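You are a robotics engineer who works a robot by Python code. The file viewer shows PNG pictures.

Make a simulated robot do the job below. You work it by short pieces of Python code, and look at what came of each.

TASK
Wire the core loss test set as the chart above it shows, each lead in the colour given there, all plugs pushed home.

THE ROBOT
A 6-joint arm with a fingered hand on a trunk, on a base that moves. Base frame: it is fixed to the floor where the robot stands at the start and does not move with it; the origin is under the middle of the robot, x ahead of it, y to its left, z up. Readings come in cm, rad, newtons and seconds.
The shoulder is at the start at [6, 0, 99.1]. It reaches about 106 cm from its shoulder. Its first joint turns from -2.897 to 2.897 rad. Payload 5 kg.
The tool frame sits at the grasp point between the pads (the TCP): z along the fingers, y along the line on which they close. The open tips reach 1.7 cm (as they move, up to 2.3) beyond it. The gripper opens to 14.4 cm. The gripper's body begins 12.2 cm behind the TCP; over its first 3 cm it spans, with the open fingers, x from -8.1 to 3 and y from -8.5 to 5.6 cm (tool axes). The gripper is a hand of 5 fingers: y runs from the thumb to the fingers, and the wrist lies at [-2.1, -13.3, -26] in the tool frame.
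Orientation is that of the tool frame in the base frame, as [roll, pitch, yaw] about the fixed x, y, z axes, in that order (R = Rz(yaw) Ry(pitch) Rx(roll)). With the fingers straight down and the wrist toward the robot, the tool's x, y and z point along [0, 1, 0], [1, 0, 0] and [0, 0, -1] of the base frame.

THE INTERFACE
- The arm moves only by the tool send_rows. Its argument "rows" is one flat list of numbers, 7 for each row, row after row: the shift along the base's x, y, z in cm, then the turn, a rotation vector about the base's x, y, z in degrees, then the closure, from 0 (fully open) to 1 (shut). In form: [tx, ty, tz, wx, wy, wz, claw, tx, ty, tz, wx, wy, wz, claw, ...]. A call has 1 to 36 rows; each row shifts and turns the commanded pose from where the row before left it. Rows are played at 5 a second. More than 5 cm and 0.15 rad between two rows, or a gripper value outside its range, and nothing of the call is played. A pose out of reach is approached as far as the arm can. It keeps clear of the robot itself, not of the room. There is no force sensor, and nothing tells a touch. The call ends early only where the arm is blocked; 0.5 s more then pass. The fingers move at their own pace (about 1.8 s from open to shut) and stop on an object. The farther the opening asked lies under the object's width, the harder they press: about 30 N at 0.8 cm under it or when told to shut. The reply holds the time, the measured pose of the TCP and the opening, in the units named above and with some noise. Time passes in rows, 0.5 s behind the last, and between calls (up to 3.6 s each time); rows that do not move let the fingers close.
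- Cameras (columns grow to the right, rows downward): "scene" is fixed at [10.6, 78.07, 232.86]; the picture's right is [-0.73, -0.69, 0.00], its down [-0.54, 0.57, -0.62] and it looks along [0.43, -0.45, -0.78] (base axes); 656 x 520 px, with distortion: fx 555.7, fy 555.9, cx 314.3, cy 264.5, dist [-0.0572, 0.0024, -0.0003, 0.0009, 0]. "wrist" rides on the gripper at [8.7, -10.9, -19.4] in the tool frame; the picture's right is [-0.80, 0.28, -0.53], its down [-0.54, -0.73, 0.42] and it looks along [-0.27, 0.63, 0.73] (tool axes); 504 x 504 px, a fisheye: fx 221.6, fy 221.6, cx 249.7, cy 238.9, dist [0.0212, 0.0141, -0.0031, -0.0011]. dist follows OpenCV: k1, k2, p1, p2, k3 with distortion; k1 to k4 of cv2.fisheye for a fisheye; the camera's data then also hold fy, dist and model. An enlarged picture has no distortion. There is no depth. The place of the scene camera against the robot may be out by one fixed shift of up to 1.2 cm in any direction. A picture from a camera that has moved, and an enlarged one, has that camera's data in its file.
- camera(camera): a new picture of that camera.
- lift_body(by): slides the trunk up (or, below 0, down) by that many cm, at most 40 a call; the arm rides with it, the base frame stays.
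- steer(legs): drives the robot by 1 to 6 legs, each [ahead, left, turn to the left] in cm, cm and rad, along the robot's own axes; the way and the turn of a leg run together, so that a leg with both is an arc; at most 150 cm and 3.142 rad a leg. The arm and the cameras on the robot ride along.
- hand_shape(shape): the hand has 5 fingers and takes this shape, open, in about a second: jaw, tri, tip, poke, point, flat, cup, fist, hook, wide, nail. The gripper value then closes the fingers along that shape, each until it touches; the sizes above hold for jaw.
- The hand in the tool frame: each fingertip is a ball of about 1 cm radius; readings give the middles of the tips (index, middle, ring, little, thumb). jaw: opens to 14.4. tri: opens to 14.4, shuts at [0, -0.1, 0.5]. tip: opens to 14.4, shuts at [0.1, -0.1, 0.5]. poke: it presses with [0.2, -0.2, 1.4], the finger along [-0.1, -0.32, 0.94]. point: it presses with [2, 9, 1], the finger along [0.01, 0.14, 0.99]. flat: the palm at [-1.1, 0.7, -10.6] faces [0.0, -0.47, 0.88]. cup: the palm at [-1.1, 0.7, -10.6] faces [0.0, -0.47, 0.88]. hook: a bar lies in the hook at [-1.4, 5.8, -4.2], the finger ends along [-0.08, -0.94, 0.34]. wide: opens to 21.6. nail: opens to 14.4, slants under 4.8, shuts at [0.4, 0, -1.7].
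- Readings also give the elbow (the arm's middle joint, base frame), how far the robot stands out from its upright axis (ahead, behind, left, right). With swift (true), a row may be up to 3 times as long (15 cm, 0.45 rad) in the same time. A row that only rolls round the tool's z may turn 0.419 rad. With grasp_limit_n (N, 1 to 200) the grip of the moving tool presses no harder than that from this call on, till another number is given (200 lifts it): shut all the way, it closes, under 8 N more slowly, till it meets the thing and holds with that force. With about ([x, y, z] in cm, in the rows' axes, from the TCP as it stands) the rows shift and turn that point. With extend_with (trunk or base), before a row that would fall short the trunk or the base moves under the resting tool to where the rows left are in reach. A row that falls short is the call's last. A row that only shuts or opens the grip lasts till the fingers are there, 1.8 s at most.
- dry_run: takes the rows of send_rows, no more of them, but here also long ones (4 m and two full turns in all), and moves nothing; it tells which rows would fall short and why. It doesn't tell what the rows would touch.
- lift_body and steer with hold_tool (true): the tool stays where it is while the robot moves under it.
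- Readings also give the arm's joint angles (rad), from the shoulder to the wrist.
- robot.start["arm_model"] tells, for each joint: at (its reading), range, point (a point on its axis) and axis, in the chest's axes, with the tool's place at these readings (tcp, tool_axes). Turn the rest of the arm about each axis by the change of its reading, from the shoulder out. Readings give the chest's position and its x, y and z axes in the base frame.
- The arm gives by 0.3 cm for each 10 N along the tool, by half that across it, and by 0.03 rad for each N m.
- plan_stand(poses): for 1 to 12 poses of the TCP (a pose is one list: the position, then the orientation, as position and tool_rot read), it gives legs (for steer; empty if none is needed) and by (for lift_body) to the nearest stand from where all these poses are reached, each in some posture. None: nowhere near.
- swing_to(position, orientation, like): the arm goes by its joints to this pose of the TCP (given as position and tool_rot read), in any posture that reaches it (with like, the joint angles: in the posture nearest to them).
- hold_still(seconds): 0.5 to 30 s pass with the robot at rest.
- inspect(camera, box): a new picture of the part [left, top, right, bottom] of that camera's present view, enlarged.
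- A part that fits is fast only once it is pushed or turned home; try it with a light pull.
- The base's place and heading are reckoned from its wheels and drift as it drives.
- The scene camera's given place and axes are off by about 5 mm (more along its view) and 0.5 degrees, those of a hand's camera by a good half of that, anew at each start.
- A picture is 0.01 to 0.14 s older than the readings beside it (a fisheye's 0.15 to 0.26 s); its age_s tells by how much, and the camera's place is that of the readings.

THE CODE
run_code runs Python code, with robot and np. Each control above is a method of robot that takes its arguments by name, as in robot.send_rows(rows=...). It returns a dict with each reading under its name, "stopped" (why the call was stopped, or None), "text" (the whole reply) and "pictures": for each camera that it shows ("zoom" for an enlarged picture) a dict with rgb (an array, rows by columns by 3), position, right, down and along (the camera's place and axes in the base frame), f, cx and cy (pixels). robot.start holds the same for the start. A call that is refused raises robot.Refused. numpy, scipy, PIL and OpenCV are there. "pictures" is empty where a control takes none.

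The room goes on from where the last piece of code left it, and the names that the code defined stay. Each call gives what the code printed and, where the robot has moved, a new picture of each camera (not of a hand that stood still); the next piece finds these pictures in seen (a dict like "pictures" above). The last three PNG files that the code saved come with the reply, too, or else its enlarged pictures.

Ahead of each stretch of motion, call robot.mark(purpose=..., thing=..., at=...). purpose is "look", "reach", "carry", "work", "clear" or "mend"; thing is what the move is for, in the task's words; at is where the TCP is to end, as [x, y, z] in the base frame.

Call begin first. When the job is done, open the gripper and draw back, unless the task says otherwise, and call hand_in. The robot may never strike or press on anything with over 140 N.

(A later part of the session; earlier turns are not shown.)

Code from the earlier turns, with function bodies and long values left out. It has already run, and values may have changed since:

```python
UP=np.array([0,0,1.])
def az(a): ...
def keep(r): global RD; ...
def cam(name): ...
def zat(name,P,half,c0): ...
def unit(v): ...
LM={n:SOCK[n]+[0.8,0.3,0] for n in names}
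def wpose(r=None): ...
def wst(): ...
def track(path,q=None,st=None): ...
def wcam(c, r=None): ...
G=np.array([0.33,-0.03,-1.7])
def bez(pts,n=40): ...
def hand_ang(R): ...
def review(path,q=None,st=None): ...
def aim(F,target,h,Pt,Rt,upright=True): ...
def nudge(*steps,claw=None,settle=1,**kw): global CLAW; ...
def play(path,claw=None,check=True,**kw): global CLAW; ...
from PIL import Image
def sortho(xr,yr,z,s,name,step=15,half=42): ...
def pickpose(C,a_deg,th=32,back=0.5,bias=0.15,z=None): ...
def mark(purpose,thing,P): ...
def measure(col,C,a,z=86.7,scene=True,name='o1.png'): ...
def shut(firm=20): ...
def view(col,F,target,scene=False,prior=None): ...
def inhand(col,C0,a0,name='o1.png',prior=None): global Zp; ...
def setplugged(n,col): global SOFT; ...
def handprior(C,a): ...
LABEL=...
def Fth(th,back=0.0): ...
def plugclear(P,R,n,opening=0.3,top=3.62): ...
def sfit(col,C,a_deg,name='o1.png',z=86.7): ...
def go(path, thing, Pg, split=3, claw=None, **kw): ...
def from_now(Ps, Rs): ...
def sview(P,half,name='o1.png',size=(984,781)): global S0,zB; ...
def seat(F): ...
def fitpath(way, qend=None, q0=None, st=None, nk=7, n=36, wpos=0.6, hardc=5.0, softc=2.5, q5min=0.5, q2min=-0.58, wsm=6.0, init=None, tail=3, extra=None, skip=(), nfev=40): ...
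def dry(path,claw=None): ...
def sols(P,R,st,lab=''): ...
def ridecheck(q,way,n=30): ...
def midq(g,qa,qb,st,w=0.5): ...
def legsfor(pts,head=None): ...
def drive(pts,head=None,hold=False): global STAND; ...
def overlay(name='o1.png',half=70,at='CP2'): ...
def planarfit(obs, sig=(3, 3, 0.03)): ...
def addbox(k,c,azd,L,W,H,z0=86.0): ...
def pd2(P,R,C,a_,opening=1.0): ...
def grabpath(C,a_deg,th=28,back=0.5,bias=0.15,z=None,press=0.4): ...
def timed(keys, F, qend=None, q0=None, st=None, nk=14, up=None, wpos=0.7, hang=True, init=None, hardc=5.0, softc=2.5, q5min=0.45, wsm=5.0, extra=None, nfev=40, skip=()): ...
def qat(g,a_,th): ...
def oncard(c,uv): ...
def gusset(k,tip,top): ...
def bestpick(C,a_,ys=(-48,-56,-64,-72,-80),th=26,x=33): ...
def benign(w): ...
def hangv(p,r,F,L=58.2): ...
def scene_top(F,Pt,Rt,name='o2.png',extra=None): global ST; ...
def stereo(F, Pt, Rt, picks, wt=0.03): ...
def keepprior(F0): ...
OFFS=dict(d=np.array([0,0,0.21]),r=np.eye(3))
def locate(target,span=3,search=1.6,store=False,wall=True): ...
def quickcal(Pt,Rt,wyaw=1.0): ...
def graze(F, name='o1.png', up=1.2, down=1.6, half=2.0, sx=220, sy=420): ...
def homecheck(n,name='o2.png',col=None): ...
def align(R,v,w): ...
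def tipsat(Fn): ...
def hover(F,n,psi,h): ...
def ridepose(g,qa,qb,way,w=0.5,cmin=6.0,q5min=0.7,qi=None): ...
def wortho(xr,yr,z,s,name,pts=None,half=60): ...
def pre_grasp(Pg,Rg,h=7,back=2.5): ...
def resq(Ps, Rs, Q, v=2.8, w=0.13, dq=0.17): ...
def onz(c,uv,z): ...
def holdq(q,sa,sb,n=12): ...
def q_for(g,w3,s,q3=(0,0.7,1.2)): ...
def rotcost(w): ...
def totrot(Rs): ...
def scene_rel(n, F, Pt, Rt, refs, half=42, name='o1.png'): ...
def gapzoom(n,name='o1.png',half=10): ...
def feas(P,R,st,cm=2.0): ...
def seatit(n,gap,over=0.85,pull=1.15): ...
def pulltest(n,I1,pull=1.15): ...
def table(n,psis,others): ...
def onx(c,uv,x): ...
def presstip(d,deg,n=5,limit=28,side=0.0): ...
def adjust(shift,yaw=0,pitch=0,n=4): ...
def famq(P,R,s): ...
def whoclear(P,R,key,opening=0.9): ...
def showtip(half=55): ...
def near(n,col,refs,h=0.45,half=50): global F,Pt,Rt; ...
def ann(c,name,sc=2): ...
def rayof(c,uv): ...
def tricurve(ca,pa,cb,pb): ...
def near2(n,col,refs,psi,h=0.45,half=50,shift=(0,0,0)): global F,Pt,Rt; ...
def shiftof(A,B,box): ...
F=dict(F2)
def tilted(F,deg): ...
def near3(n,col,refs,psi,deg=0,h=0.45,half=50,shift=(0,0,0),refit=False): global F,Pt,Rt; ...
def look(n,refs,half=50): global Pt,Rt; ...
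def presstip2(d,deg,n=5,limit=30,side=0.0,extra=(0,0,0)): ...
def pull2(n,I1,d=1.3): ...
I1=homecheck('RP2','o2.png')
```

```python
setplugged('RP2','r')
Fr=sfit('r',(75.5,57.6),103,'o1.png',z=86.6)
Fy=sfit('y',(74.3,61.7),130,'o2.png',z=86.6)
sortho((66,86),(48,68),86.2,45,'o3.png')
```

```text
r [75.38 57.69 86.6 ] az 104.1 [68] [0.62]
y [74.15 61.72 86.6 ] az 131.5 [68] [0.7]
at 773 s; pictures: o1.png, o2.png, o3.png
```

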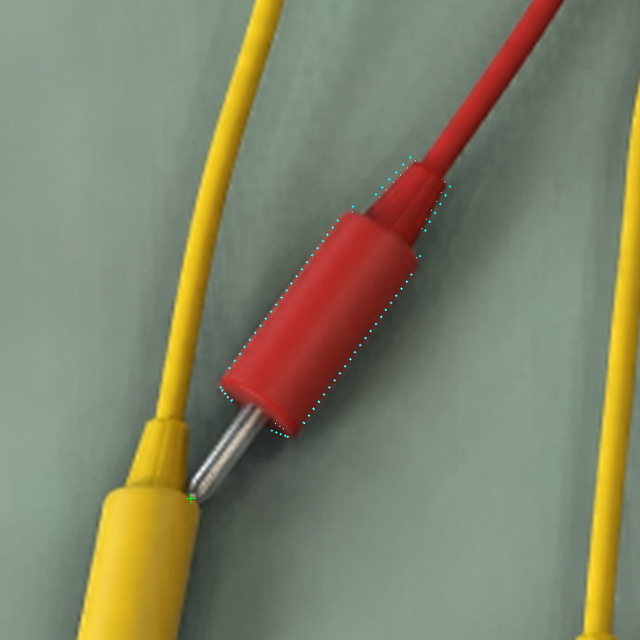

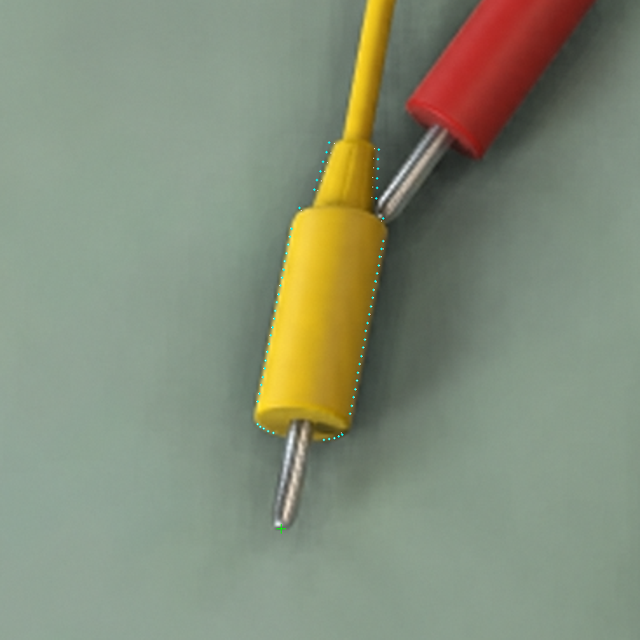

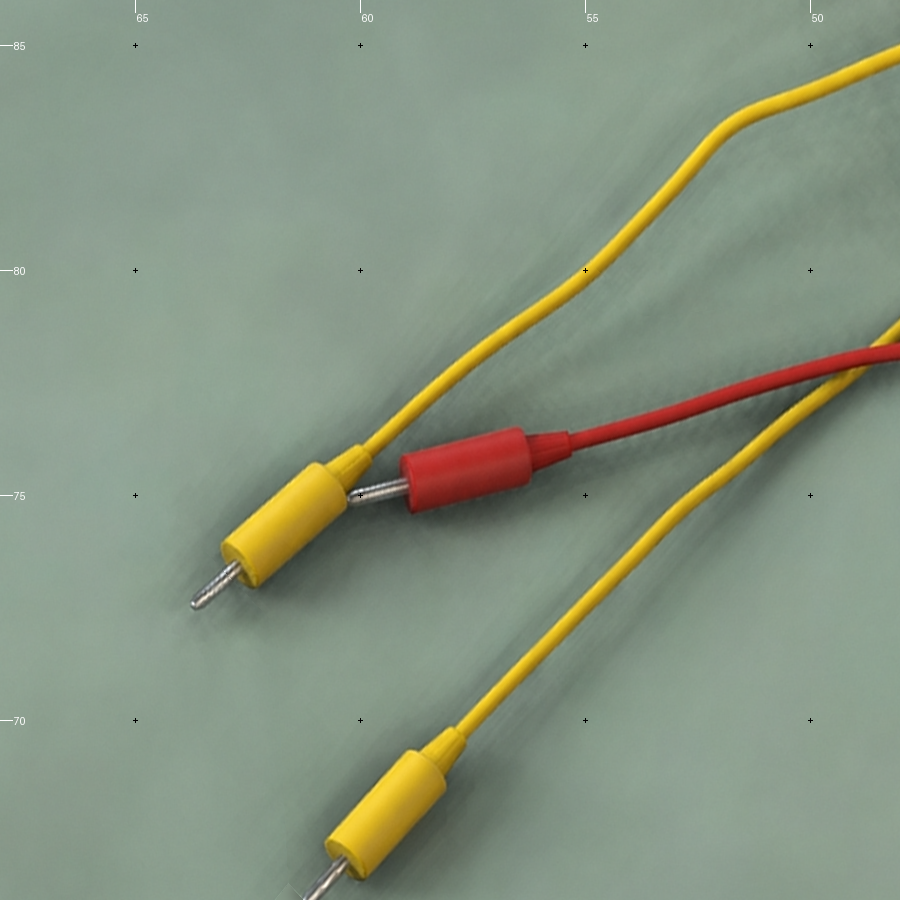

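```python
st=wst();Cg=np.array([75.38,57.69,86.5])
Pg,Rg=pickpose(Cg,96,29,0.6,0.3);Pp=pre_grasp(Pg,Rg,7,1.5)
qs=sols(Pp,Rg,st,'pre');qe=[q for q in qs if q[4]<0 and q[2]>0.4][0];print(famq(Pg,Rg,st))
P,R=wpose();psi=hand_ang(R)[0];P1=P+[0,0,0.15]
pre=(list(bez([P1,P1+2.2*az(psi)+[0,0,1.8],P1+2.8*az(psi)+[0,0,6]],10)),[R]*10)
Q1,ok=track(list(zip(*pre)),None,st);q1=Q1[-1];print(ok,q1)
print([{n:round(float(plugclear(p,r,n,2.0)[0]),1) for n in ('MO','MI','AO-')} for p,r in list(zip(*pre))[::2]])
g1=pre[0][-1]+pre[1][-1]@G;ge=Pp+Rg@G;print(g1,ge)
way=[g1+[-3,2,4],[86,40,107],[78,52,102]]
Ps,Rs,Q=fitpath(way,qe,q0=q1,nk=9,q5min=.55,wpos=.3,extra=rotcost(12))
PP=list(pre[0])+Ps[1:];RR=list(pre[1])+Rs[1:]
path=resq(*from_now(PP,RR),Q,v=3.0,dq=.19);print(len(path));review(path)
print(np.round([p+r@G for p,r in path[::3]],1))
```

```text
pre [([0.08, 0.29, 2.36, -1.17, -0.62, 1.6], ('endframe', 12.0)), ([0.08, 0.29, 2.36, 1.66, 0.62, -1.86], ('endframe', 12.0))]
[([-0.84, -0.69, 1.29], 0.22, 6.1)]
True [-0.11  0.84  1.46  1.88 -1.19 -1.82]
[{'MO': 0.9, 'MI': 1.4, 'AO-': 5.4}, {'MO': 1.6, 'MI': 1.9, 'AO-': 5.4}, {'MO': 2.4, 'MI': 2.9, 'AO-': 5.5}, {'MO': 3.7, 'MI': 3.7, 'AO-': 6.1}, {'MO': 5.1, 'MI': 5.0, 'AO-': 7.2}]
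[98.94 27.2  99.35] [75.27 55.56 94.47]
cost 26.8 pos err 1.4
26
ok True 26 / 26 qend [ 0.08  0.29  2.36 -1.17 -0.62  1.6 ] min|q5| 0.54 maxstep [0.02 0.11 0.14 0.18 0.11 0.18] lim 0.14 {'chart': 4.7, 'boxes': 0.6, 'bench': 6.0, 'bar': 6.0, 'sink': 7.4, 'toroid': 1.9, 'pAO+': 5.4, 'pAO-': 3.5, 'pMI': -0.6, 'pRS2': 7.5, 'pMO': -0.8, 'pRS1': 3.6, 'pRP2': -0.1}
[[ 98.5  24.9  93.7]
 [ 98.6  27.5  99.9]
 [ 95.1  29.8 103.8]
 [ 90.8  34.2 106.1]
 [ 86.9  38.8 106.6]
 [ 84.1  43.7 106.1]
 [ 81.6  48.5 104.2]
 [ 77.8  53.1 100.2]
 [ 75.4  55.4  94.9]]
at 773 s; pictures: none, as the robot has not moved
```

```python
mark('clear','plug in '+LABEL['RP2'],pre[0][-1])
nudge([0,0,0.95],claw=1.0,settle=0);nudge([0,0,0],claw=0.87,settle=0)
path=resq(*from_now(PP,RR),Q,v=2.6,dq=.19)
k=[i for i,(p,r) in enumerate(path) if (p+r@G)[2]>100.5][0]+1
play(path[:k],0.87);path=path[k:]
sview(LM['RP2']+[0,2,4],40,'o1.png')
z=robot.inspect(camera='wrist',box=[140,150,340,350]);Image.fromarray(z['pictures']['zoom']['rgb']).resize((900,900),Image.BICUBIC).point(lambda v:int(255*(v/255)**0.7)).save('o2.png')
```

```text
t 774.8 stop None pos [97.84, 28.3, 92.98] rot [3.061, 1.092, 1.387] w 0.0 tips [0.49, 1.1, -1.36] [0.07, -1.36, -1.78] q [-0.06  0.93  1.48  1.78 -1.16 -1.71] st [ 20.    44.17 116.15   0.06]
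t 776.4 stop None pos [97.71, 28.31, 92.89] rot [3.059, 1.091, 1.384] w 2.09 tips [0.32, 2.15, -1.47] [0.31, -2.09, -1.75] q [-0.06  0.93  1.48  1.78 -1.16 -1.71] st [ 19.97  44.17 116.15   0.06]
t 778.0 stop None pos [97.6, 31.83, 100.34] rot [2.949, 0.993, 1.372] w 1.78 tips [0.39, 1.99, -1.47] [0.3, -2.1, -1.76] q [-0.09  0.71  1.64  1.74 -1.06 -1.7 ] st [ 19.99  44.17 116.14   0.06]
  err [0.32 0.16 0.04] [-0.  8.  4.] rows 5
at 778 s; pictures: scene, wrist, o1.png, o2.png
```

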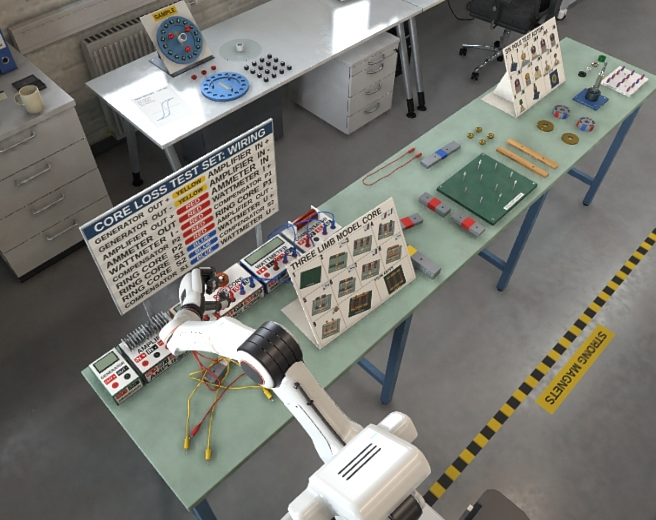

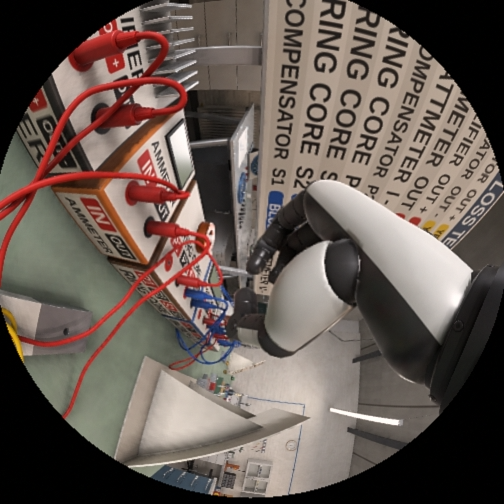

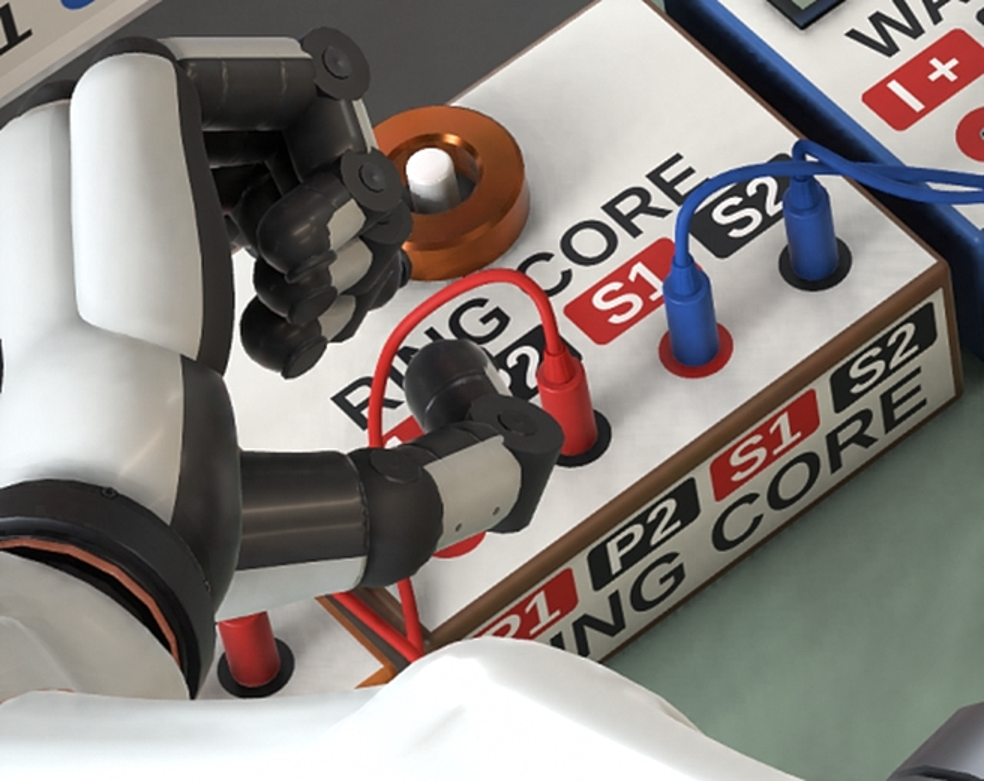

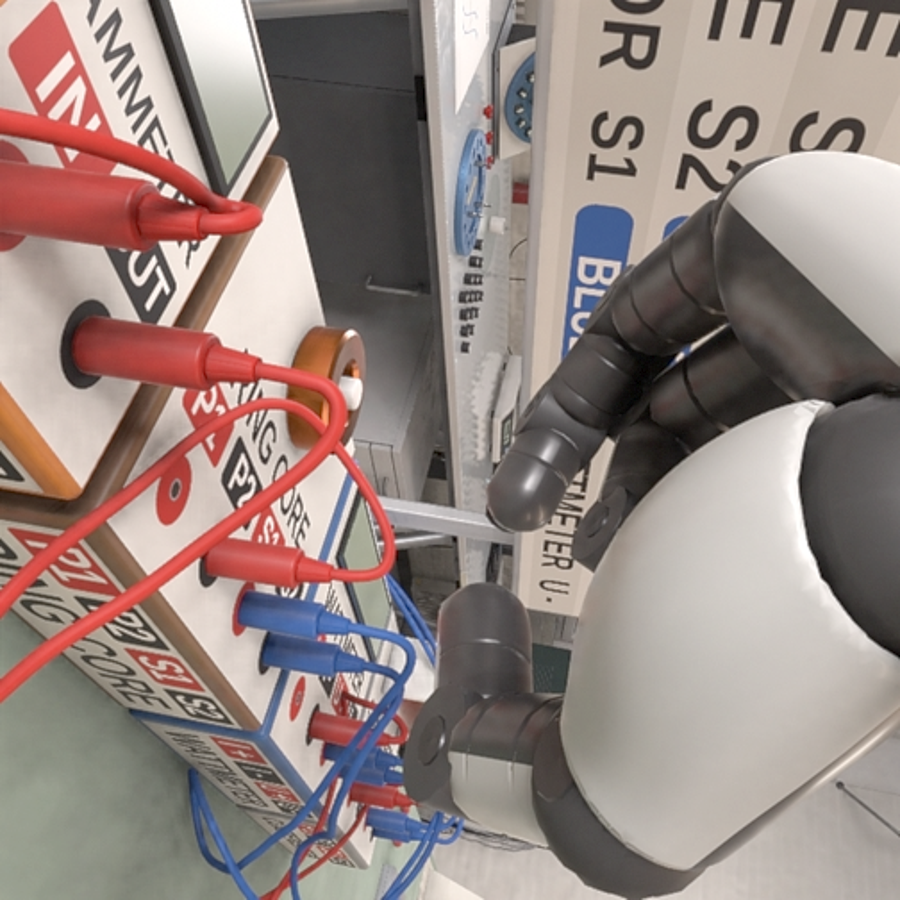

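```python
go(path,'free plug of the red lead from '+LABEL['MO'],Pg,claw=0.87)
Fm=measure('r',Cg,az(104),86.5,scene=False,name='o1.png')
homecheck('RP2','o2.png');sview(LM['RP1']+[-3,0,2],45,'o3.png')
```

```text
t 783.7 stop None pos [72.75, 60.15, 92.74] rot [-3.139, -0.508, 1.734] w 1.78 tips [0.39, 1.99, -1.47] [0.3, -2.1, -1.76] q [ 0.08  0.28  2.38 -1.15 -0.62  1.58] st [ 19.77  44.25 116.08   0.06]
  err [-0.18  0.08 -0.17] [ 2.  2. -5.] rows 23
r C [75.64 57.69 86.5 ] a [-0.25  0.97  0.  ] az 104.2 [33] [0.34]
at 784 s; pictures: scene, wrist, o1.png, o2.png, o3.png
```

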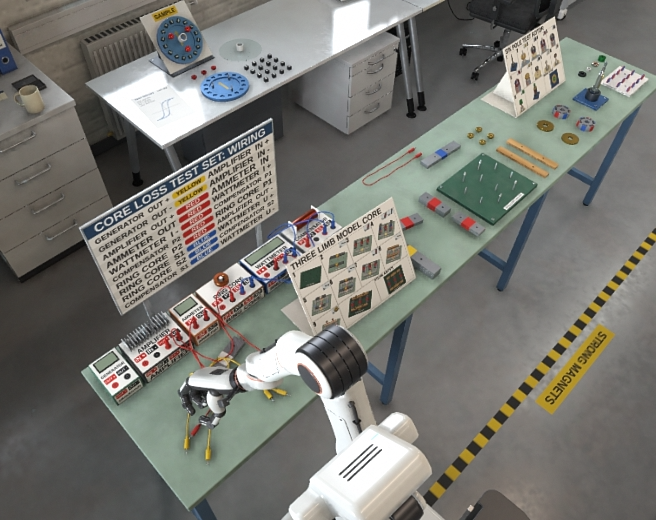

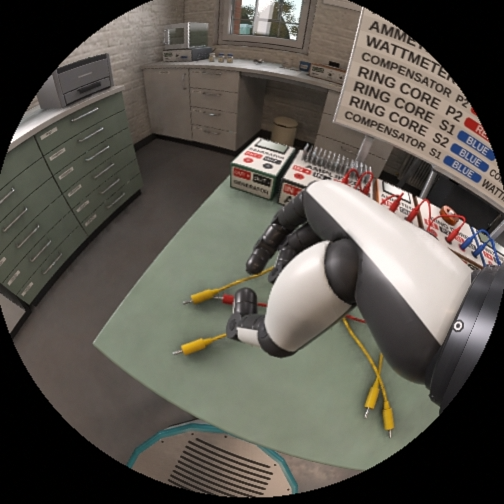

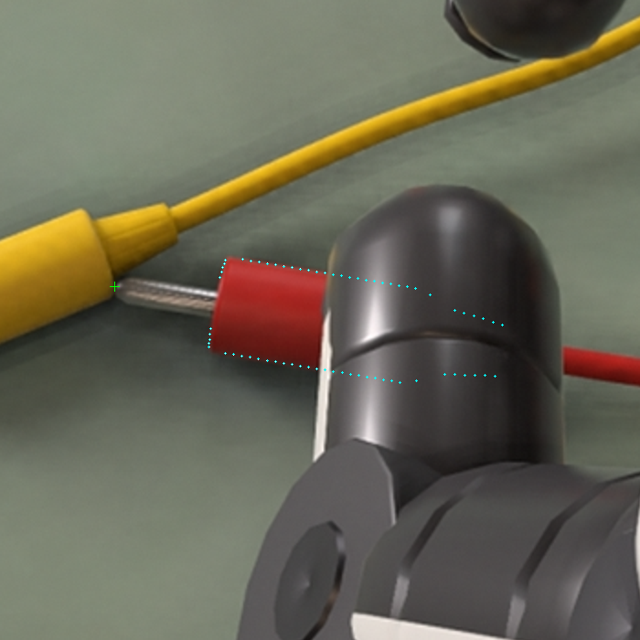

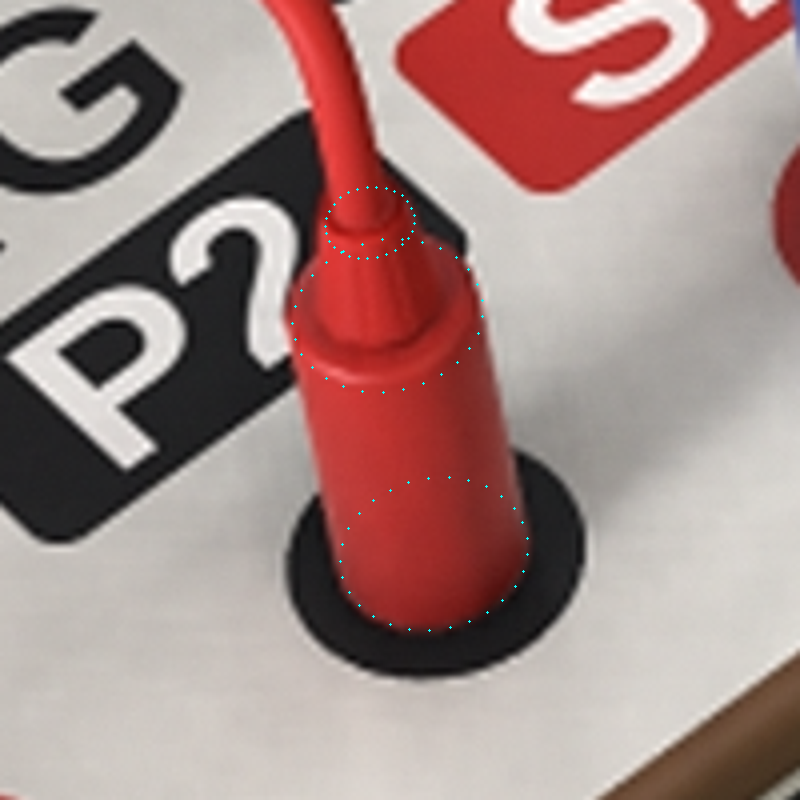

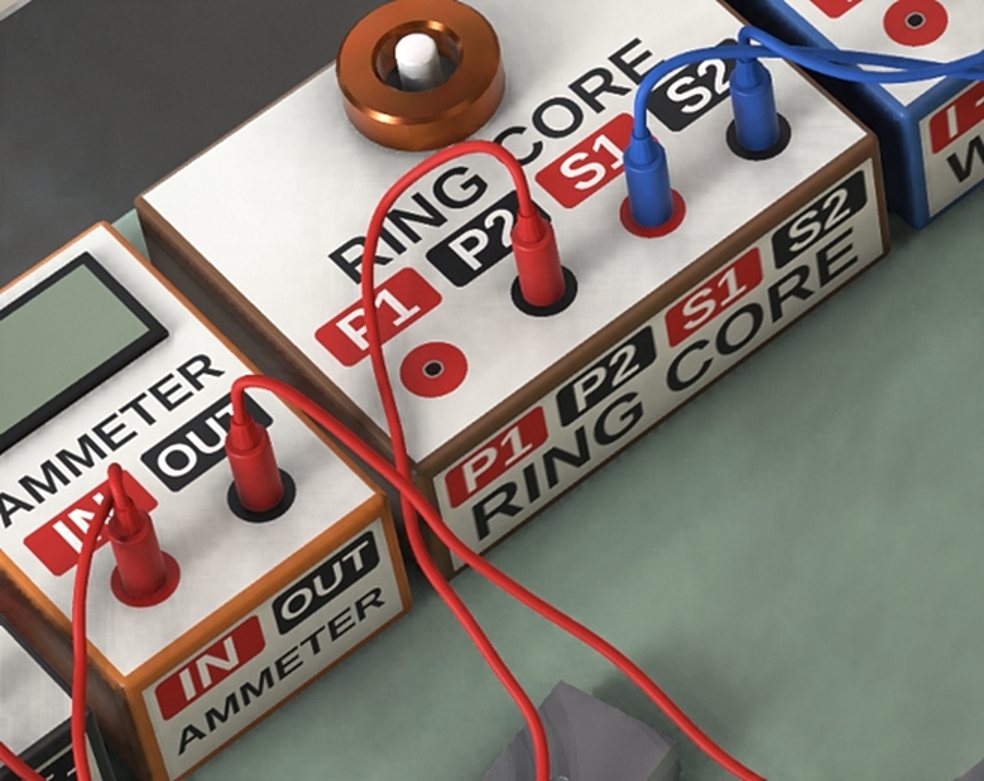

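```python
Cg=np.array([75.58,57.69,86.5])
path=grabpath(Cg,97,29,0.6,0.25,press=0.55);ok=review(path)
if ok:
    play(path,0.87)
    Wf=wcam(cam('wrist'));Image.fromarray(zat('wrist',Cg,42,Wf)['rgb']).resize((900,900),Image.BICUBIC).save('o2.png');sview(Cg,27,'o3.png')
```

```text
ok True 7 / 7 qend [ 0.05  0.51  2.32 -0.85 -0.7   1.29] min|q5| 0.62 maxstep [0.01 0.05 0.01 0.06 0.02 0.06] lim 0.20 {'bench': -0.3, 'bar': 2.5, 'endframe': 5.8, 'top': 1.8}
t 785.4 stop None pos [72.8, 61.42, 85.64] rot [-3.137, -0.508, 1.753] w 1.78 tips [0.39, 1.99, -1.47] [0.3, -2.1, -1.76] q [ 0.05  0.5   2.33 -0.86 -0.69  1.31] st [ 19.79  44.25 116.08   0.06]
  err [-0.15 -0.15  0.28] [ 1.  4. -2.] rows 7
at 785 s; pictures: scene, wrist, o2.png, o3.png
```

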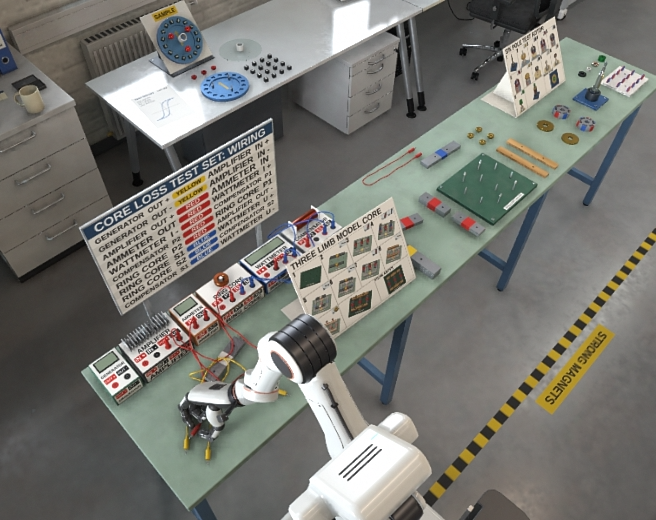

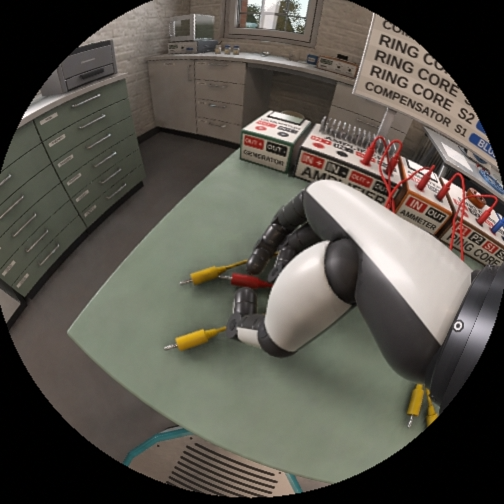

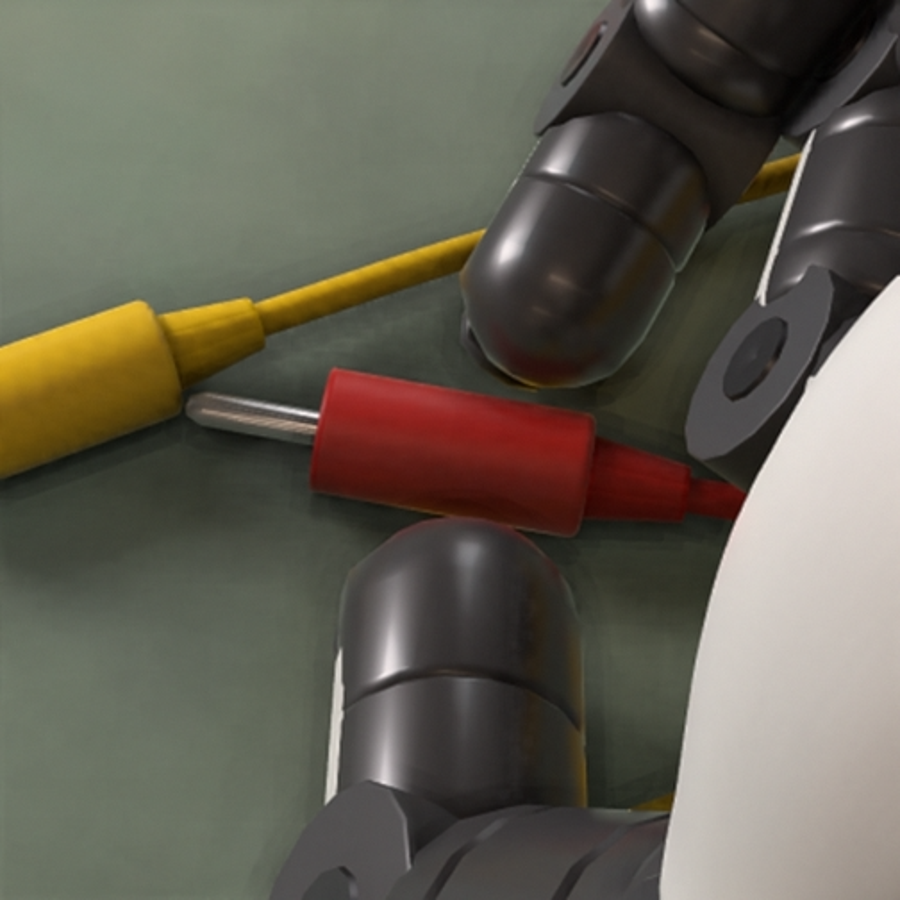

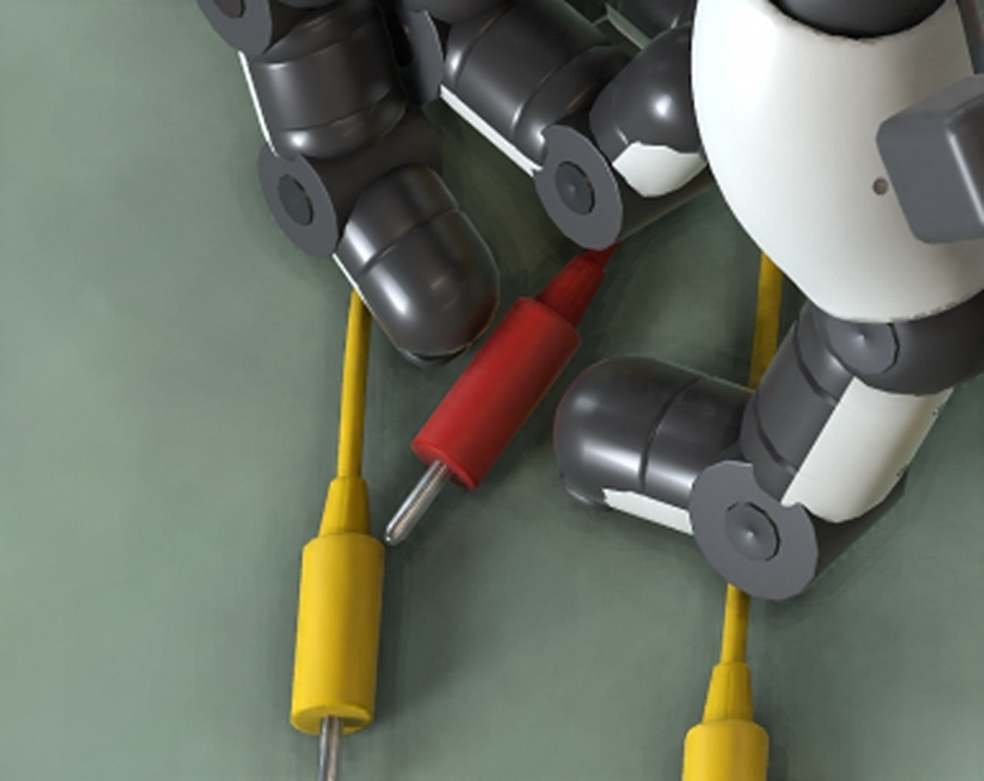

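```python
shut(15)
mark('carry','red plug for '+LABEL['I+'],hover(Fth(25,.1),'I+',84,2.6)[0])
nudge(*[[0,0,.8]]*4,claw=1.0)
F=inhand('r',Fth(27,.1)['C'],Fth(27,.1)['a']);seat(F)
sortho((58,100),(10,74),86.3,16,'o2.png')
```

```text
t 786.1 stop None pos [72.79, 61.4, 85.65] rot [-3.137, -0.507, 1.761] w 0.45 tips [0.36, 1.21, -1.46] [0.38, -1.58, -1.72] q [ 0.05  0.5   2.33 -0.88 -0.7   1.31] st [ 19.78  44.25 116.08   0.06]
t 787.4 stop None pos [72.75, 61.38, 85.62] rot [-3.137, -0.507, 1.76] w 0.36 tips [0.53, 1.07, -1.5] [0.24, -1.55, -1.8] q [ 0.05  0.5   2.33 -0.88 -0.7   1.31] st [ 19.79  44.25 116.08   0.06]
t 788.7 stop None pos [72.97, 61.33, 88.68] rot [-3.137, -0.507, 1.758] w 0.36 tips [0.53, 1.07, -1.5] [0.24, -1.55, -1.8] q [ 0.05  0.41  2.34 -0.99 -0.65  1.43] st [ 19.77  44.25 116.08   0.06]
C [ 0.56 -0.21 -0.82] a [ 0.88 -0.11  0.46] theta 27.9 tip [ 2.98 -0.51  0.46] rms 0.32 {'side': 26, 'rel': 12, 'pin': 16, 'tip': 1, 'front': 18, 'frontp': 11, 'rear': 1, 'rearin': 11} [2.33 6.84 2.1  0.08]
tips along/perp (index, thumb) [-0.49, 0.59, -0.59, 0.72]
at 789 s; pictures: scene, wrist, o1.png, o2.png
```

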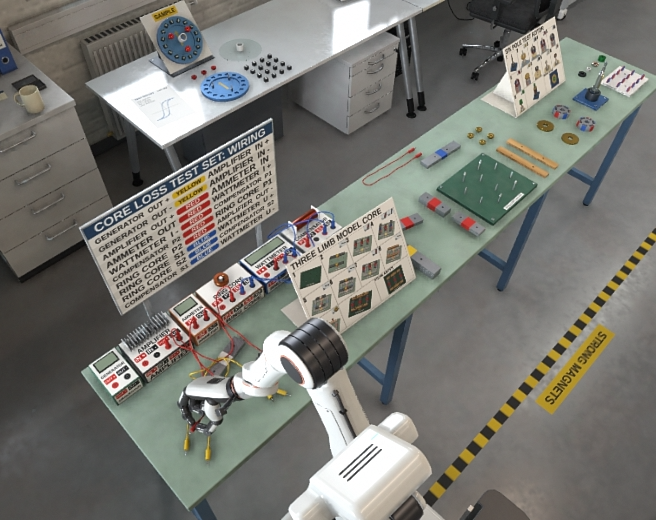

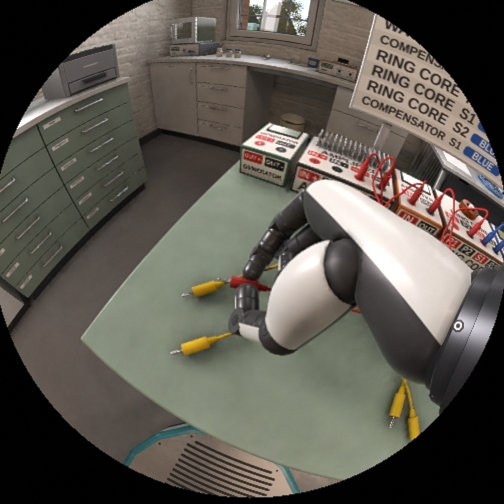

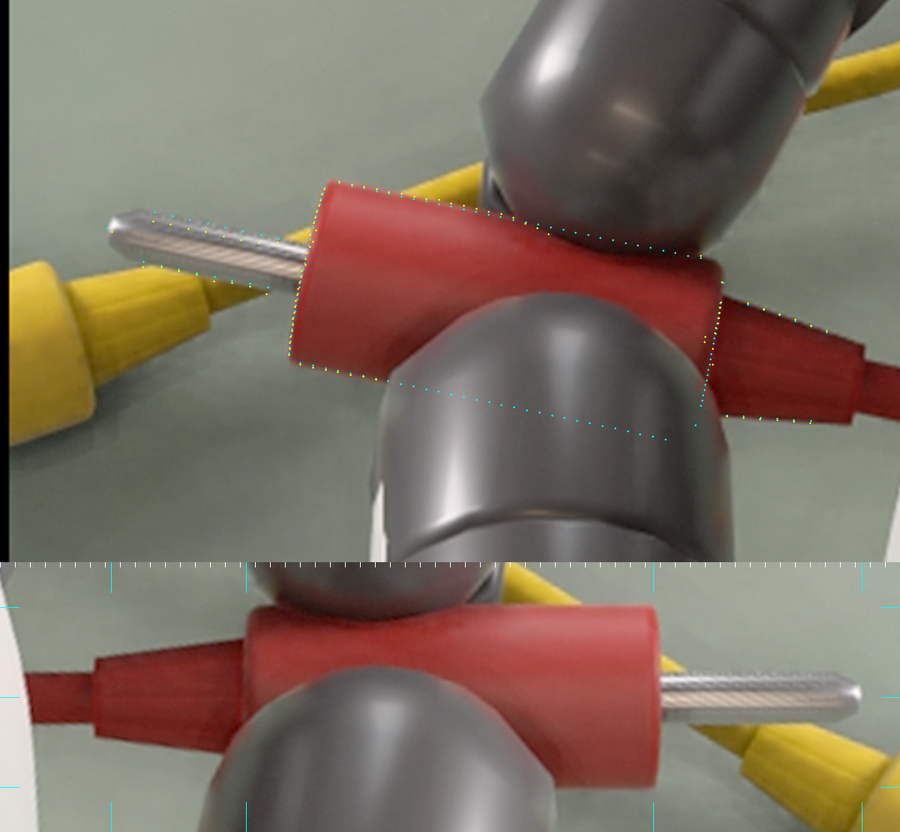

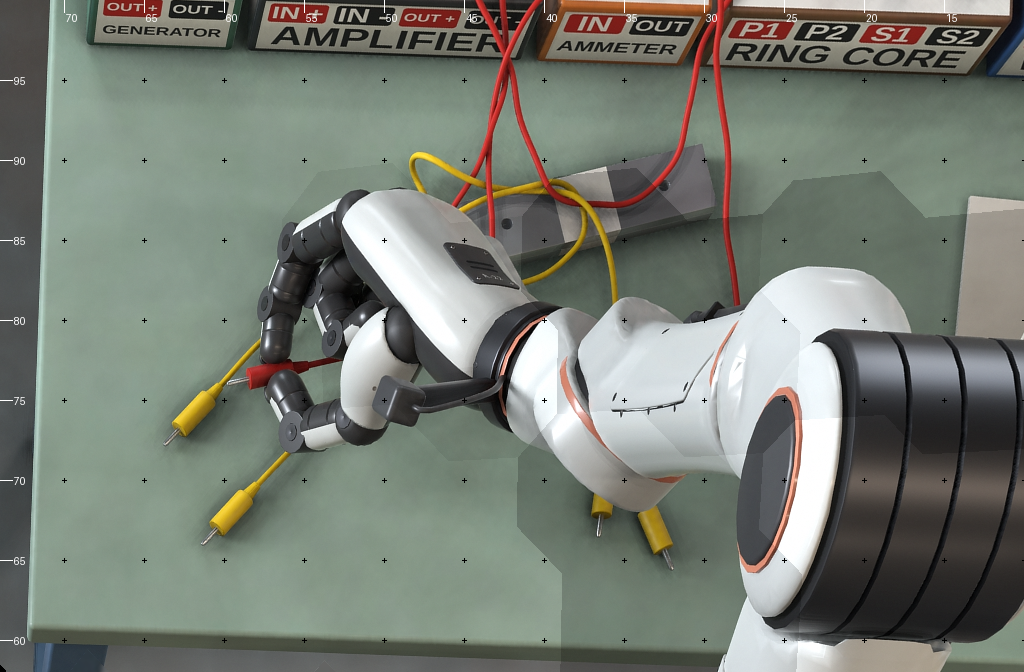

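```python
st=wst();Fgood=dict(F)
for psi in (76,82,88):
    P,R=hover(F,'I+',psi,-1.35);print('I+',psi,{n:np.round(plugclear(P,R,n),2) for n in ('RS2','RS1','RP2')},whoclear(P,R,'boxes',.3)[:2])
Ph,Rh=hover(F,'I+',82,2.8);qe=[q for q in sols(Ph,Rh,st,'hover') if q[4]<0][0]
gh=Ph+Rh@G
way=[[78.5,52.5,98],[87,42,106],[90.5,26,107.5],gh+[-2.5,2.5,6.0]]
Ps,Rs,Q=fitpath(way,qe,nk=10,q5min=.55,wpos=.35,extra=rotcost(12))
path=resq(*from_now(Ps,Rs),Q,v=2.8,dq=.18);print(len(path));ok=review(path) and dry(path,1.0)
for p,r in path[::3]: print(np.round(p+r@G,1),np.round(r@F['a'],2),np.round(r[:,2],2))
```

```text
I+ 76 {'RS2': array([ 2.08, 13.  ]), 'RS1': array([ 1.09, 11.  ]), 'RP2': array([ 1.59, 12.  ])} [(6, 0.81), (7, 0.99)]
I+ 82 {'RS2': array([ 1.97, 13.  ]), 'RS1': array([ 1.3, 22. ]), 'RP2': array([ 2.26, 12.  ])} [(6, 0.81), (7, 1.03)]
I+ 88 {'RS2': array([ 1.92, 13.  ]), 'RS1': array([ 1.21, 22.  ]), 'RP2': array([ 2.4, 22. ])} [(6, 0.81), (0, 1.06)]
hover [([0.18, 0.83, 1.55, 1.44, -0.95, -1.66], ('chart', 5.4)), ([0.18, 0.83, 1.55, -2.21, 0.95, 0.98], ('chart', 5.4))]
cost 22.0 pos err 0.6
28
ok True 28 / 28 qend [ 0.18  0.83  1.55  1.44 -0.95 -1.66] min|q5| 0.54 maxstep [0.02 0.1  0.09 0.11 0.07 0.14] lim 0.14 {'chart': 5.4, 'card': 6.0, 'boxes': 5.0, 'bench': 3.5, 'bar': 4.8, 'toroid': 6.5, 'top': 5.6, 'pRS2': 2.8, 'pI-': 3.0, 'pMO': 6.7, 'pRS1': 2.8, 'pU+': 7.0, 'pRP2': 3.5}
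[75.6 56.5 90.8] [-0.23  0.97  0.  ] [-0.04  0.47 -0.88]
[78.2 53.4 96.1] [-0.17  0.97 -0.17] [ 0.15  0.34 -0.93]
[ 81.8  49.4 101. ] [-0.08  0.94 -0.33] [ 0.32  0.19 -0.93]
[ 85.5  44.4 104.6] [ 0.04  0.87 -0.48] [ 0.45  0.01 -0.89]
[ 88.3  38.1 106.7] [ 0.15  0.76 -0.63] [ 0.48 -0.19 -0.85]
[ 89.7  30.9 107.4] [ 0.21  0.61 -0.76] [ 0.43 -0.39 -0.81]
[ 91.2  23.7 107.3] [ 0.22  0.46 -0.86] [ 0.34 -0.56 -0.75]
[ 93.4  16.6 106.2] [ 0.19  0.29 -0.94] [ 0.21 -0.71 -0.67]
[ 96.5  11.4 101.7] [ 0.09  0.09 -0.99] [ 0.03 -0.84 -0.54]
[97.8 10.3 98.1] [ 0.  0. -1.] [-0.07 -0.88 -0.46]
at 789 s; pictures: scene, wrist
```

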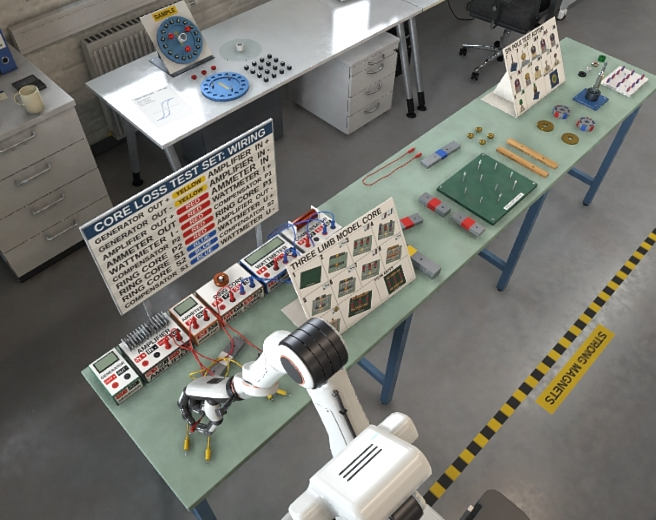

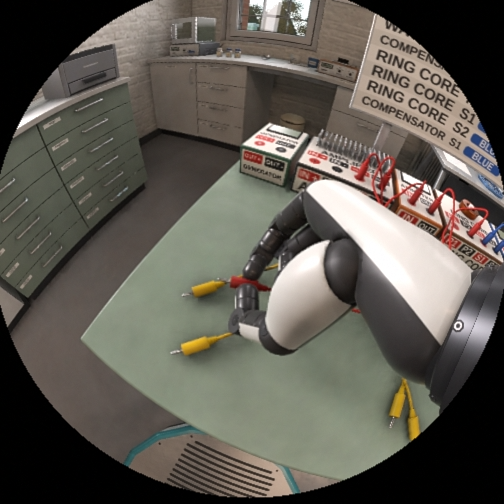

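```python
if ok:
    play(path+[path[-1]],1.0)
    F,Pt,Rt=view('r',F,'I+',True)
    sview(LM['I+']+[-4,5,0],70,'o3.png')
```

```text
t 795.2 stop None pos [98.45, 14.28, 97.72] rot [2.901, 1.071, 1.288] w 0.3 tips [0.47, 0.99, -1.62] [0.29, -1.54, -1.82] q [ 0.18  0.82  1.56  1.42 -0.95 -1.64] st [ 19.98  44.18 116.1    0.06]
  err [0.07 0.07 0.  ] [ 1. -2.  4.] rows 29
C [ 0.71 -0.22 -0.89] a [ 0.97 -0.2   0.11] theta 6.2 tip [ 3.38 -0.77 -0.6 ] rms 0.63 {'side': 21, 'rel': 9, 'pin': 8, 'tip': 1, 'front': 9, 'frontp': 4, 'rear': 0, 'rearin': 7} [5.96 0.56 0.21 0.07]
too few sockets ['I+', 'RP1']
by readings
tip-socket [-0.04  1.22  2.91] tilt 22.0
  along view -1.15 across 0.39 axis [-0.04  0.37 -0.93]
at 795 s; pictures: scene, wrist, o1.png, o2.png, o3.png
```

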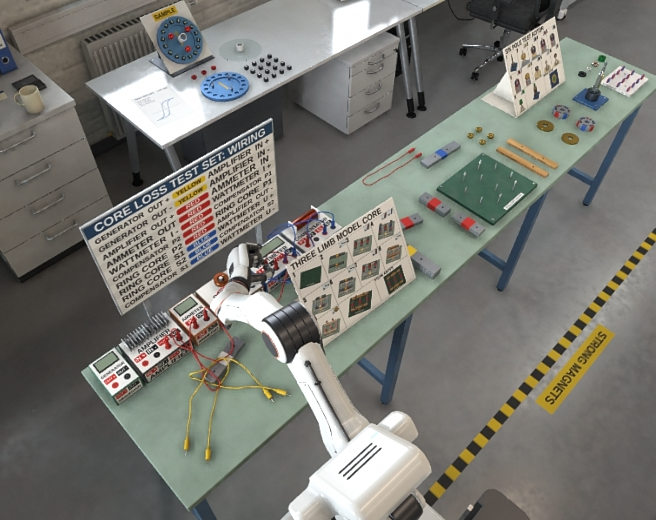

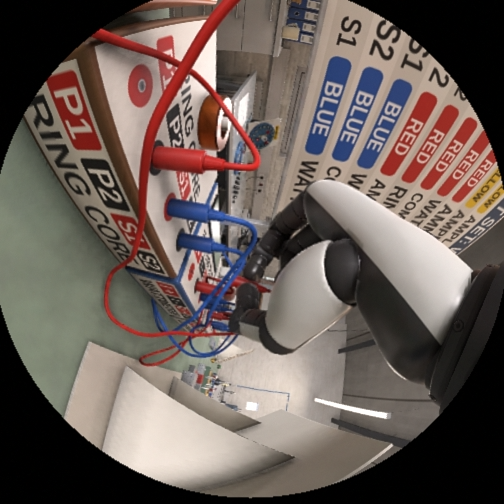

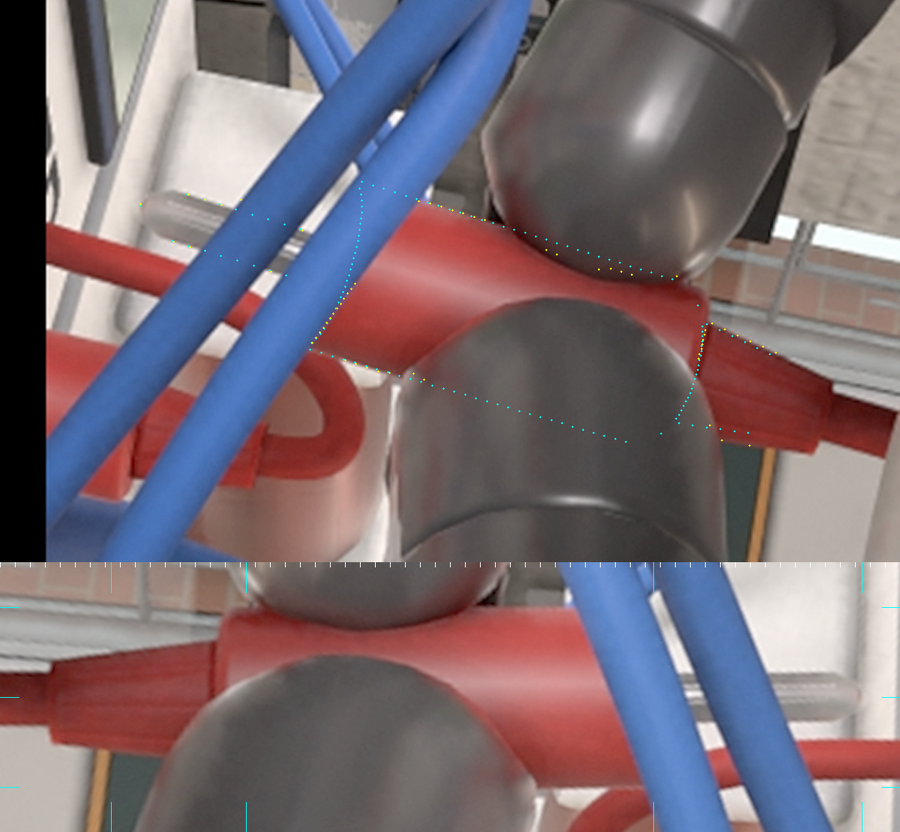

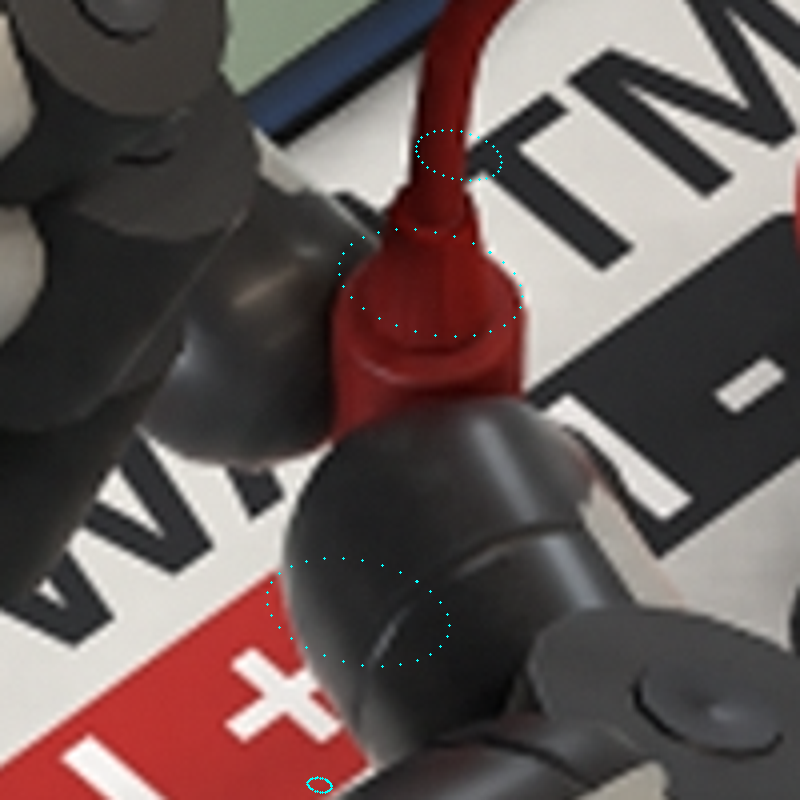

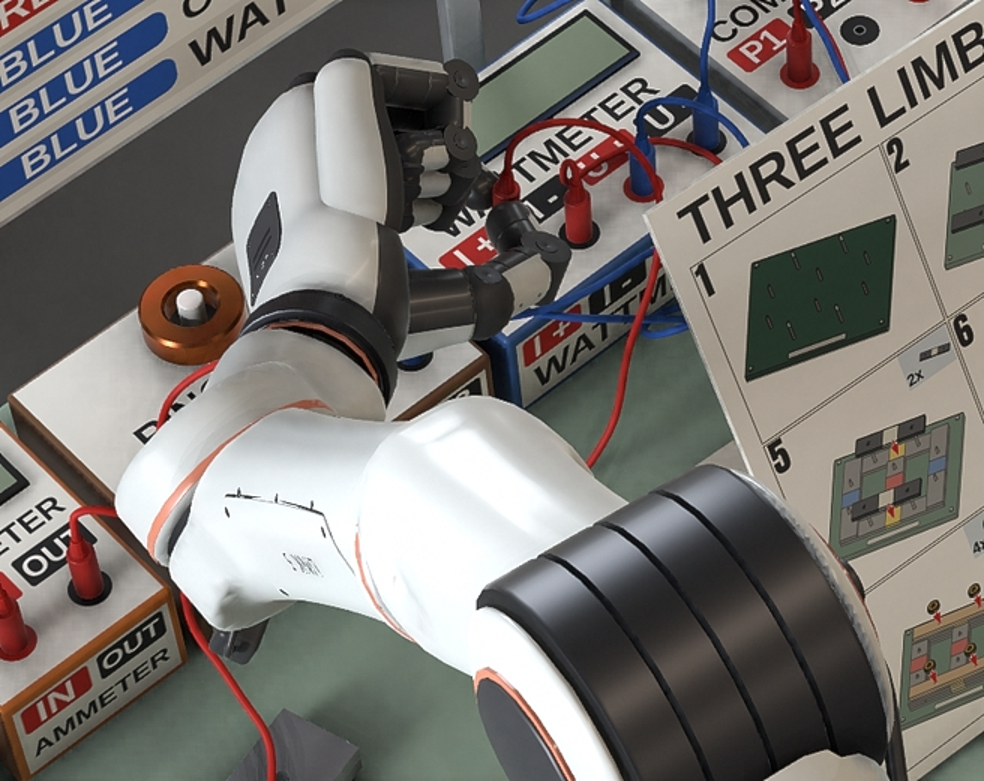

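```python
def softprior(th,Cref,sth=1.5,sC=0.08):
    def pr(C,a): return list(handprior(C,a))+[(np.degrees(np.arctan2(a[2],a[0]))-th)/sth*3,((C-Cref)@unit(np.array([-0.37,0.48,0.8])))/sC]
    return pr
Cr=Fgood['C']+[-.02,.04,-.03]
for th in (22,25):
    Fx=inhand('r',Cr,unit(np.array([np.cos(np.radians(th)),-.05,np.sin(np.radians(th))])),'o1.png',softprior(th,Cr,0.7))
    Pt,Rt=wpose();Pt=Pt+OFFS['d'];aim(Fx,'I+',0,Pt,Rt)
scene_top(Fx,Pt,Rt)
```

```text
C [ 0.49 -0.18 -0.89] a [ 0.93 -0.06  0.37] theta 22.0 tip [ 3.03 -0.34  0.14] rms 0.58 {'side': 21, 'rel': 12, 'pin': 5, 'tip': 0, 'front': 8, 'frontp': 1, 'rear': 0, 'rearin': 3} [-2.    2.53  1.83  0.04]
tip-socket [0.28 0.35 2.93] tilt 6.8
C [ 0.46 -0.17 -0.89] a [ 0.91 -0.03  0.42] theta 25.0 tip [ 2.95 -0.26  0.27] rms 0.52 {'side': 21, 'rel': 12, 'pin': 5, 'tip': 0, 'front': 7, 'frontp': 0, 'rear': 0, 'rearin': 1} [-3.51  3.13  2.17 -0.09]
tip-socket [0.34 0.19 2.94] tilt 5.6
at 795 s; pictures: o1.png, o2.png
```

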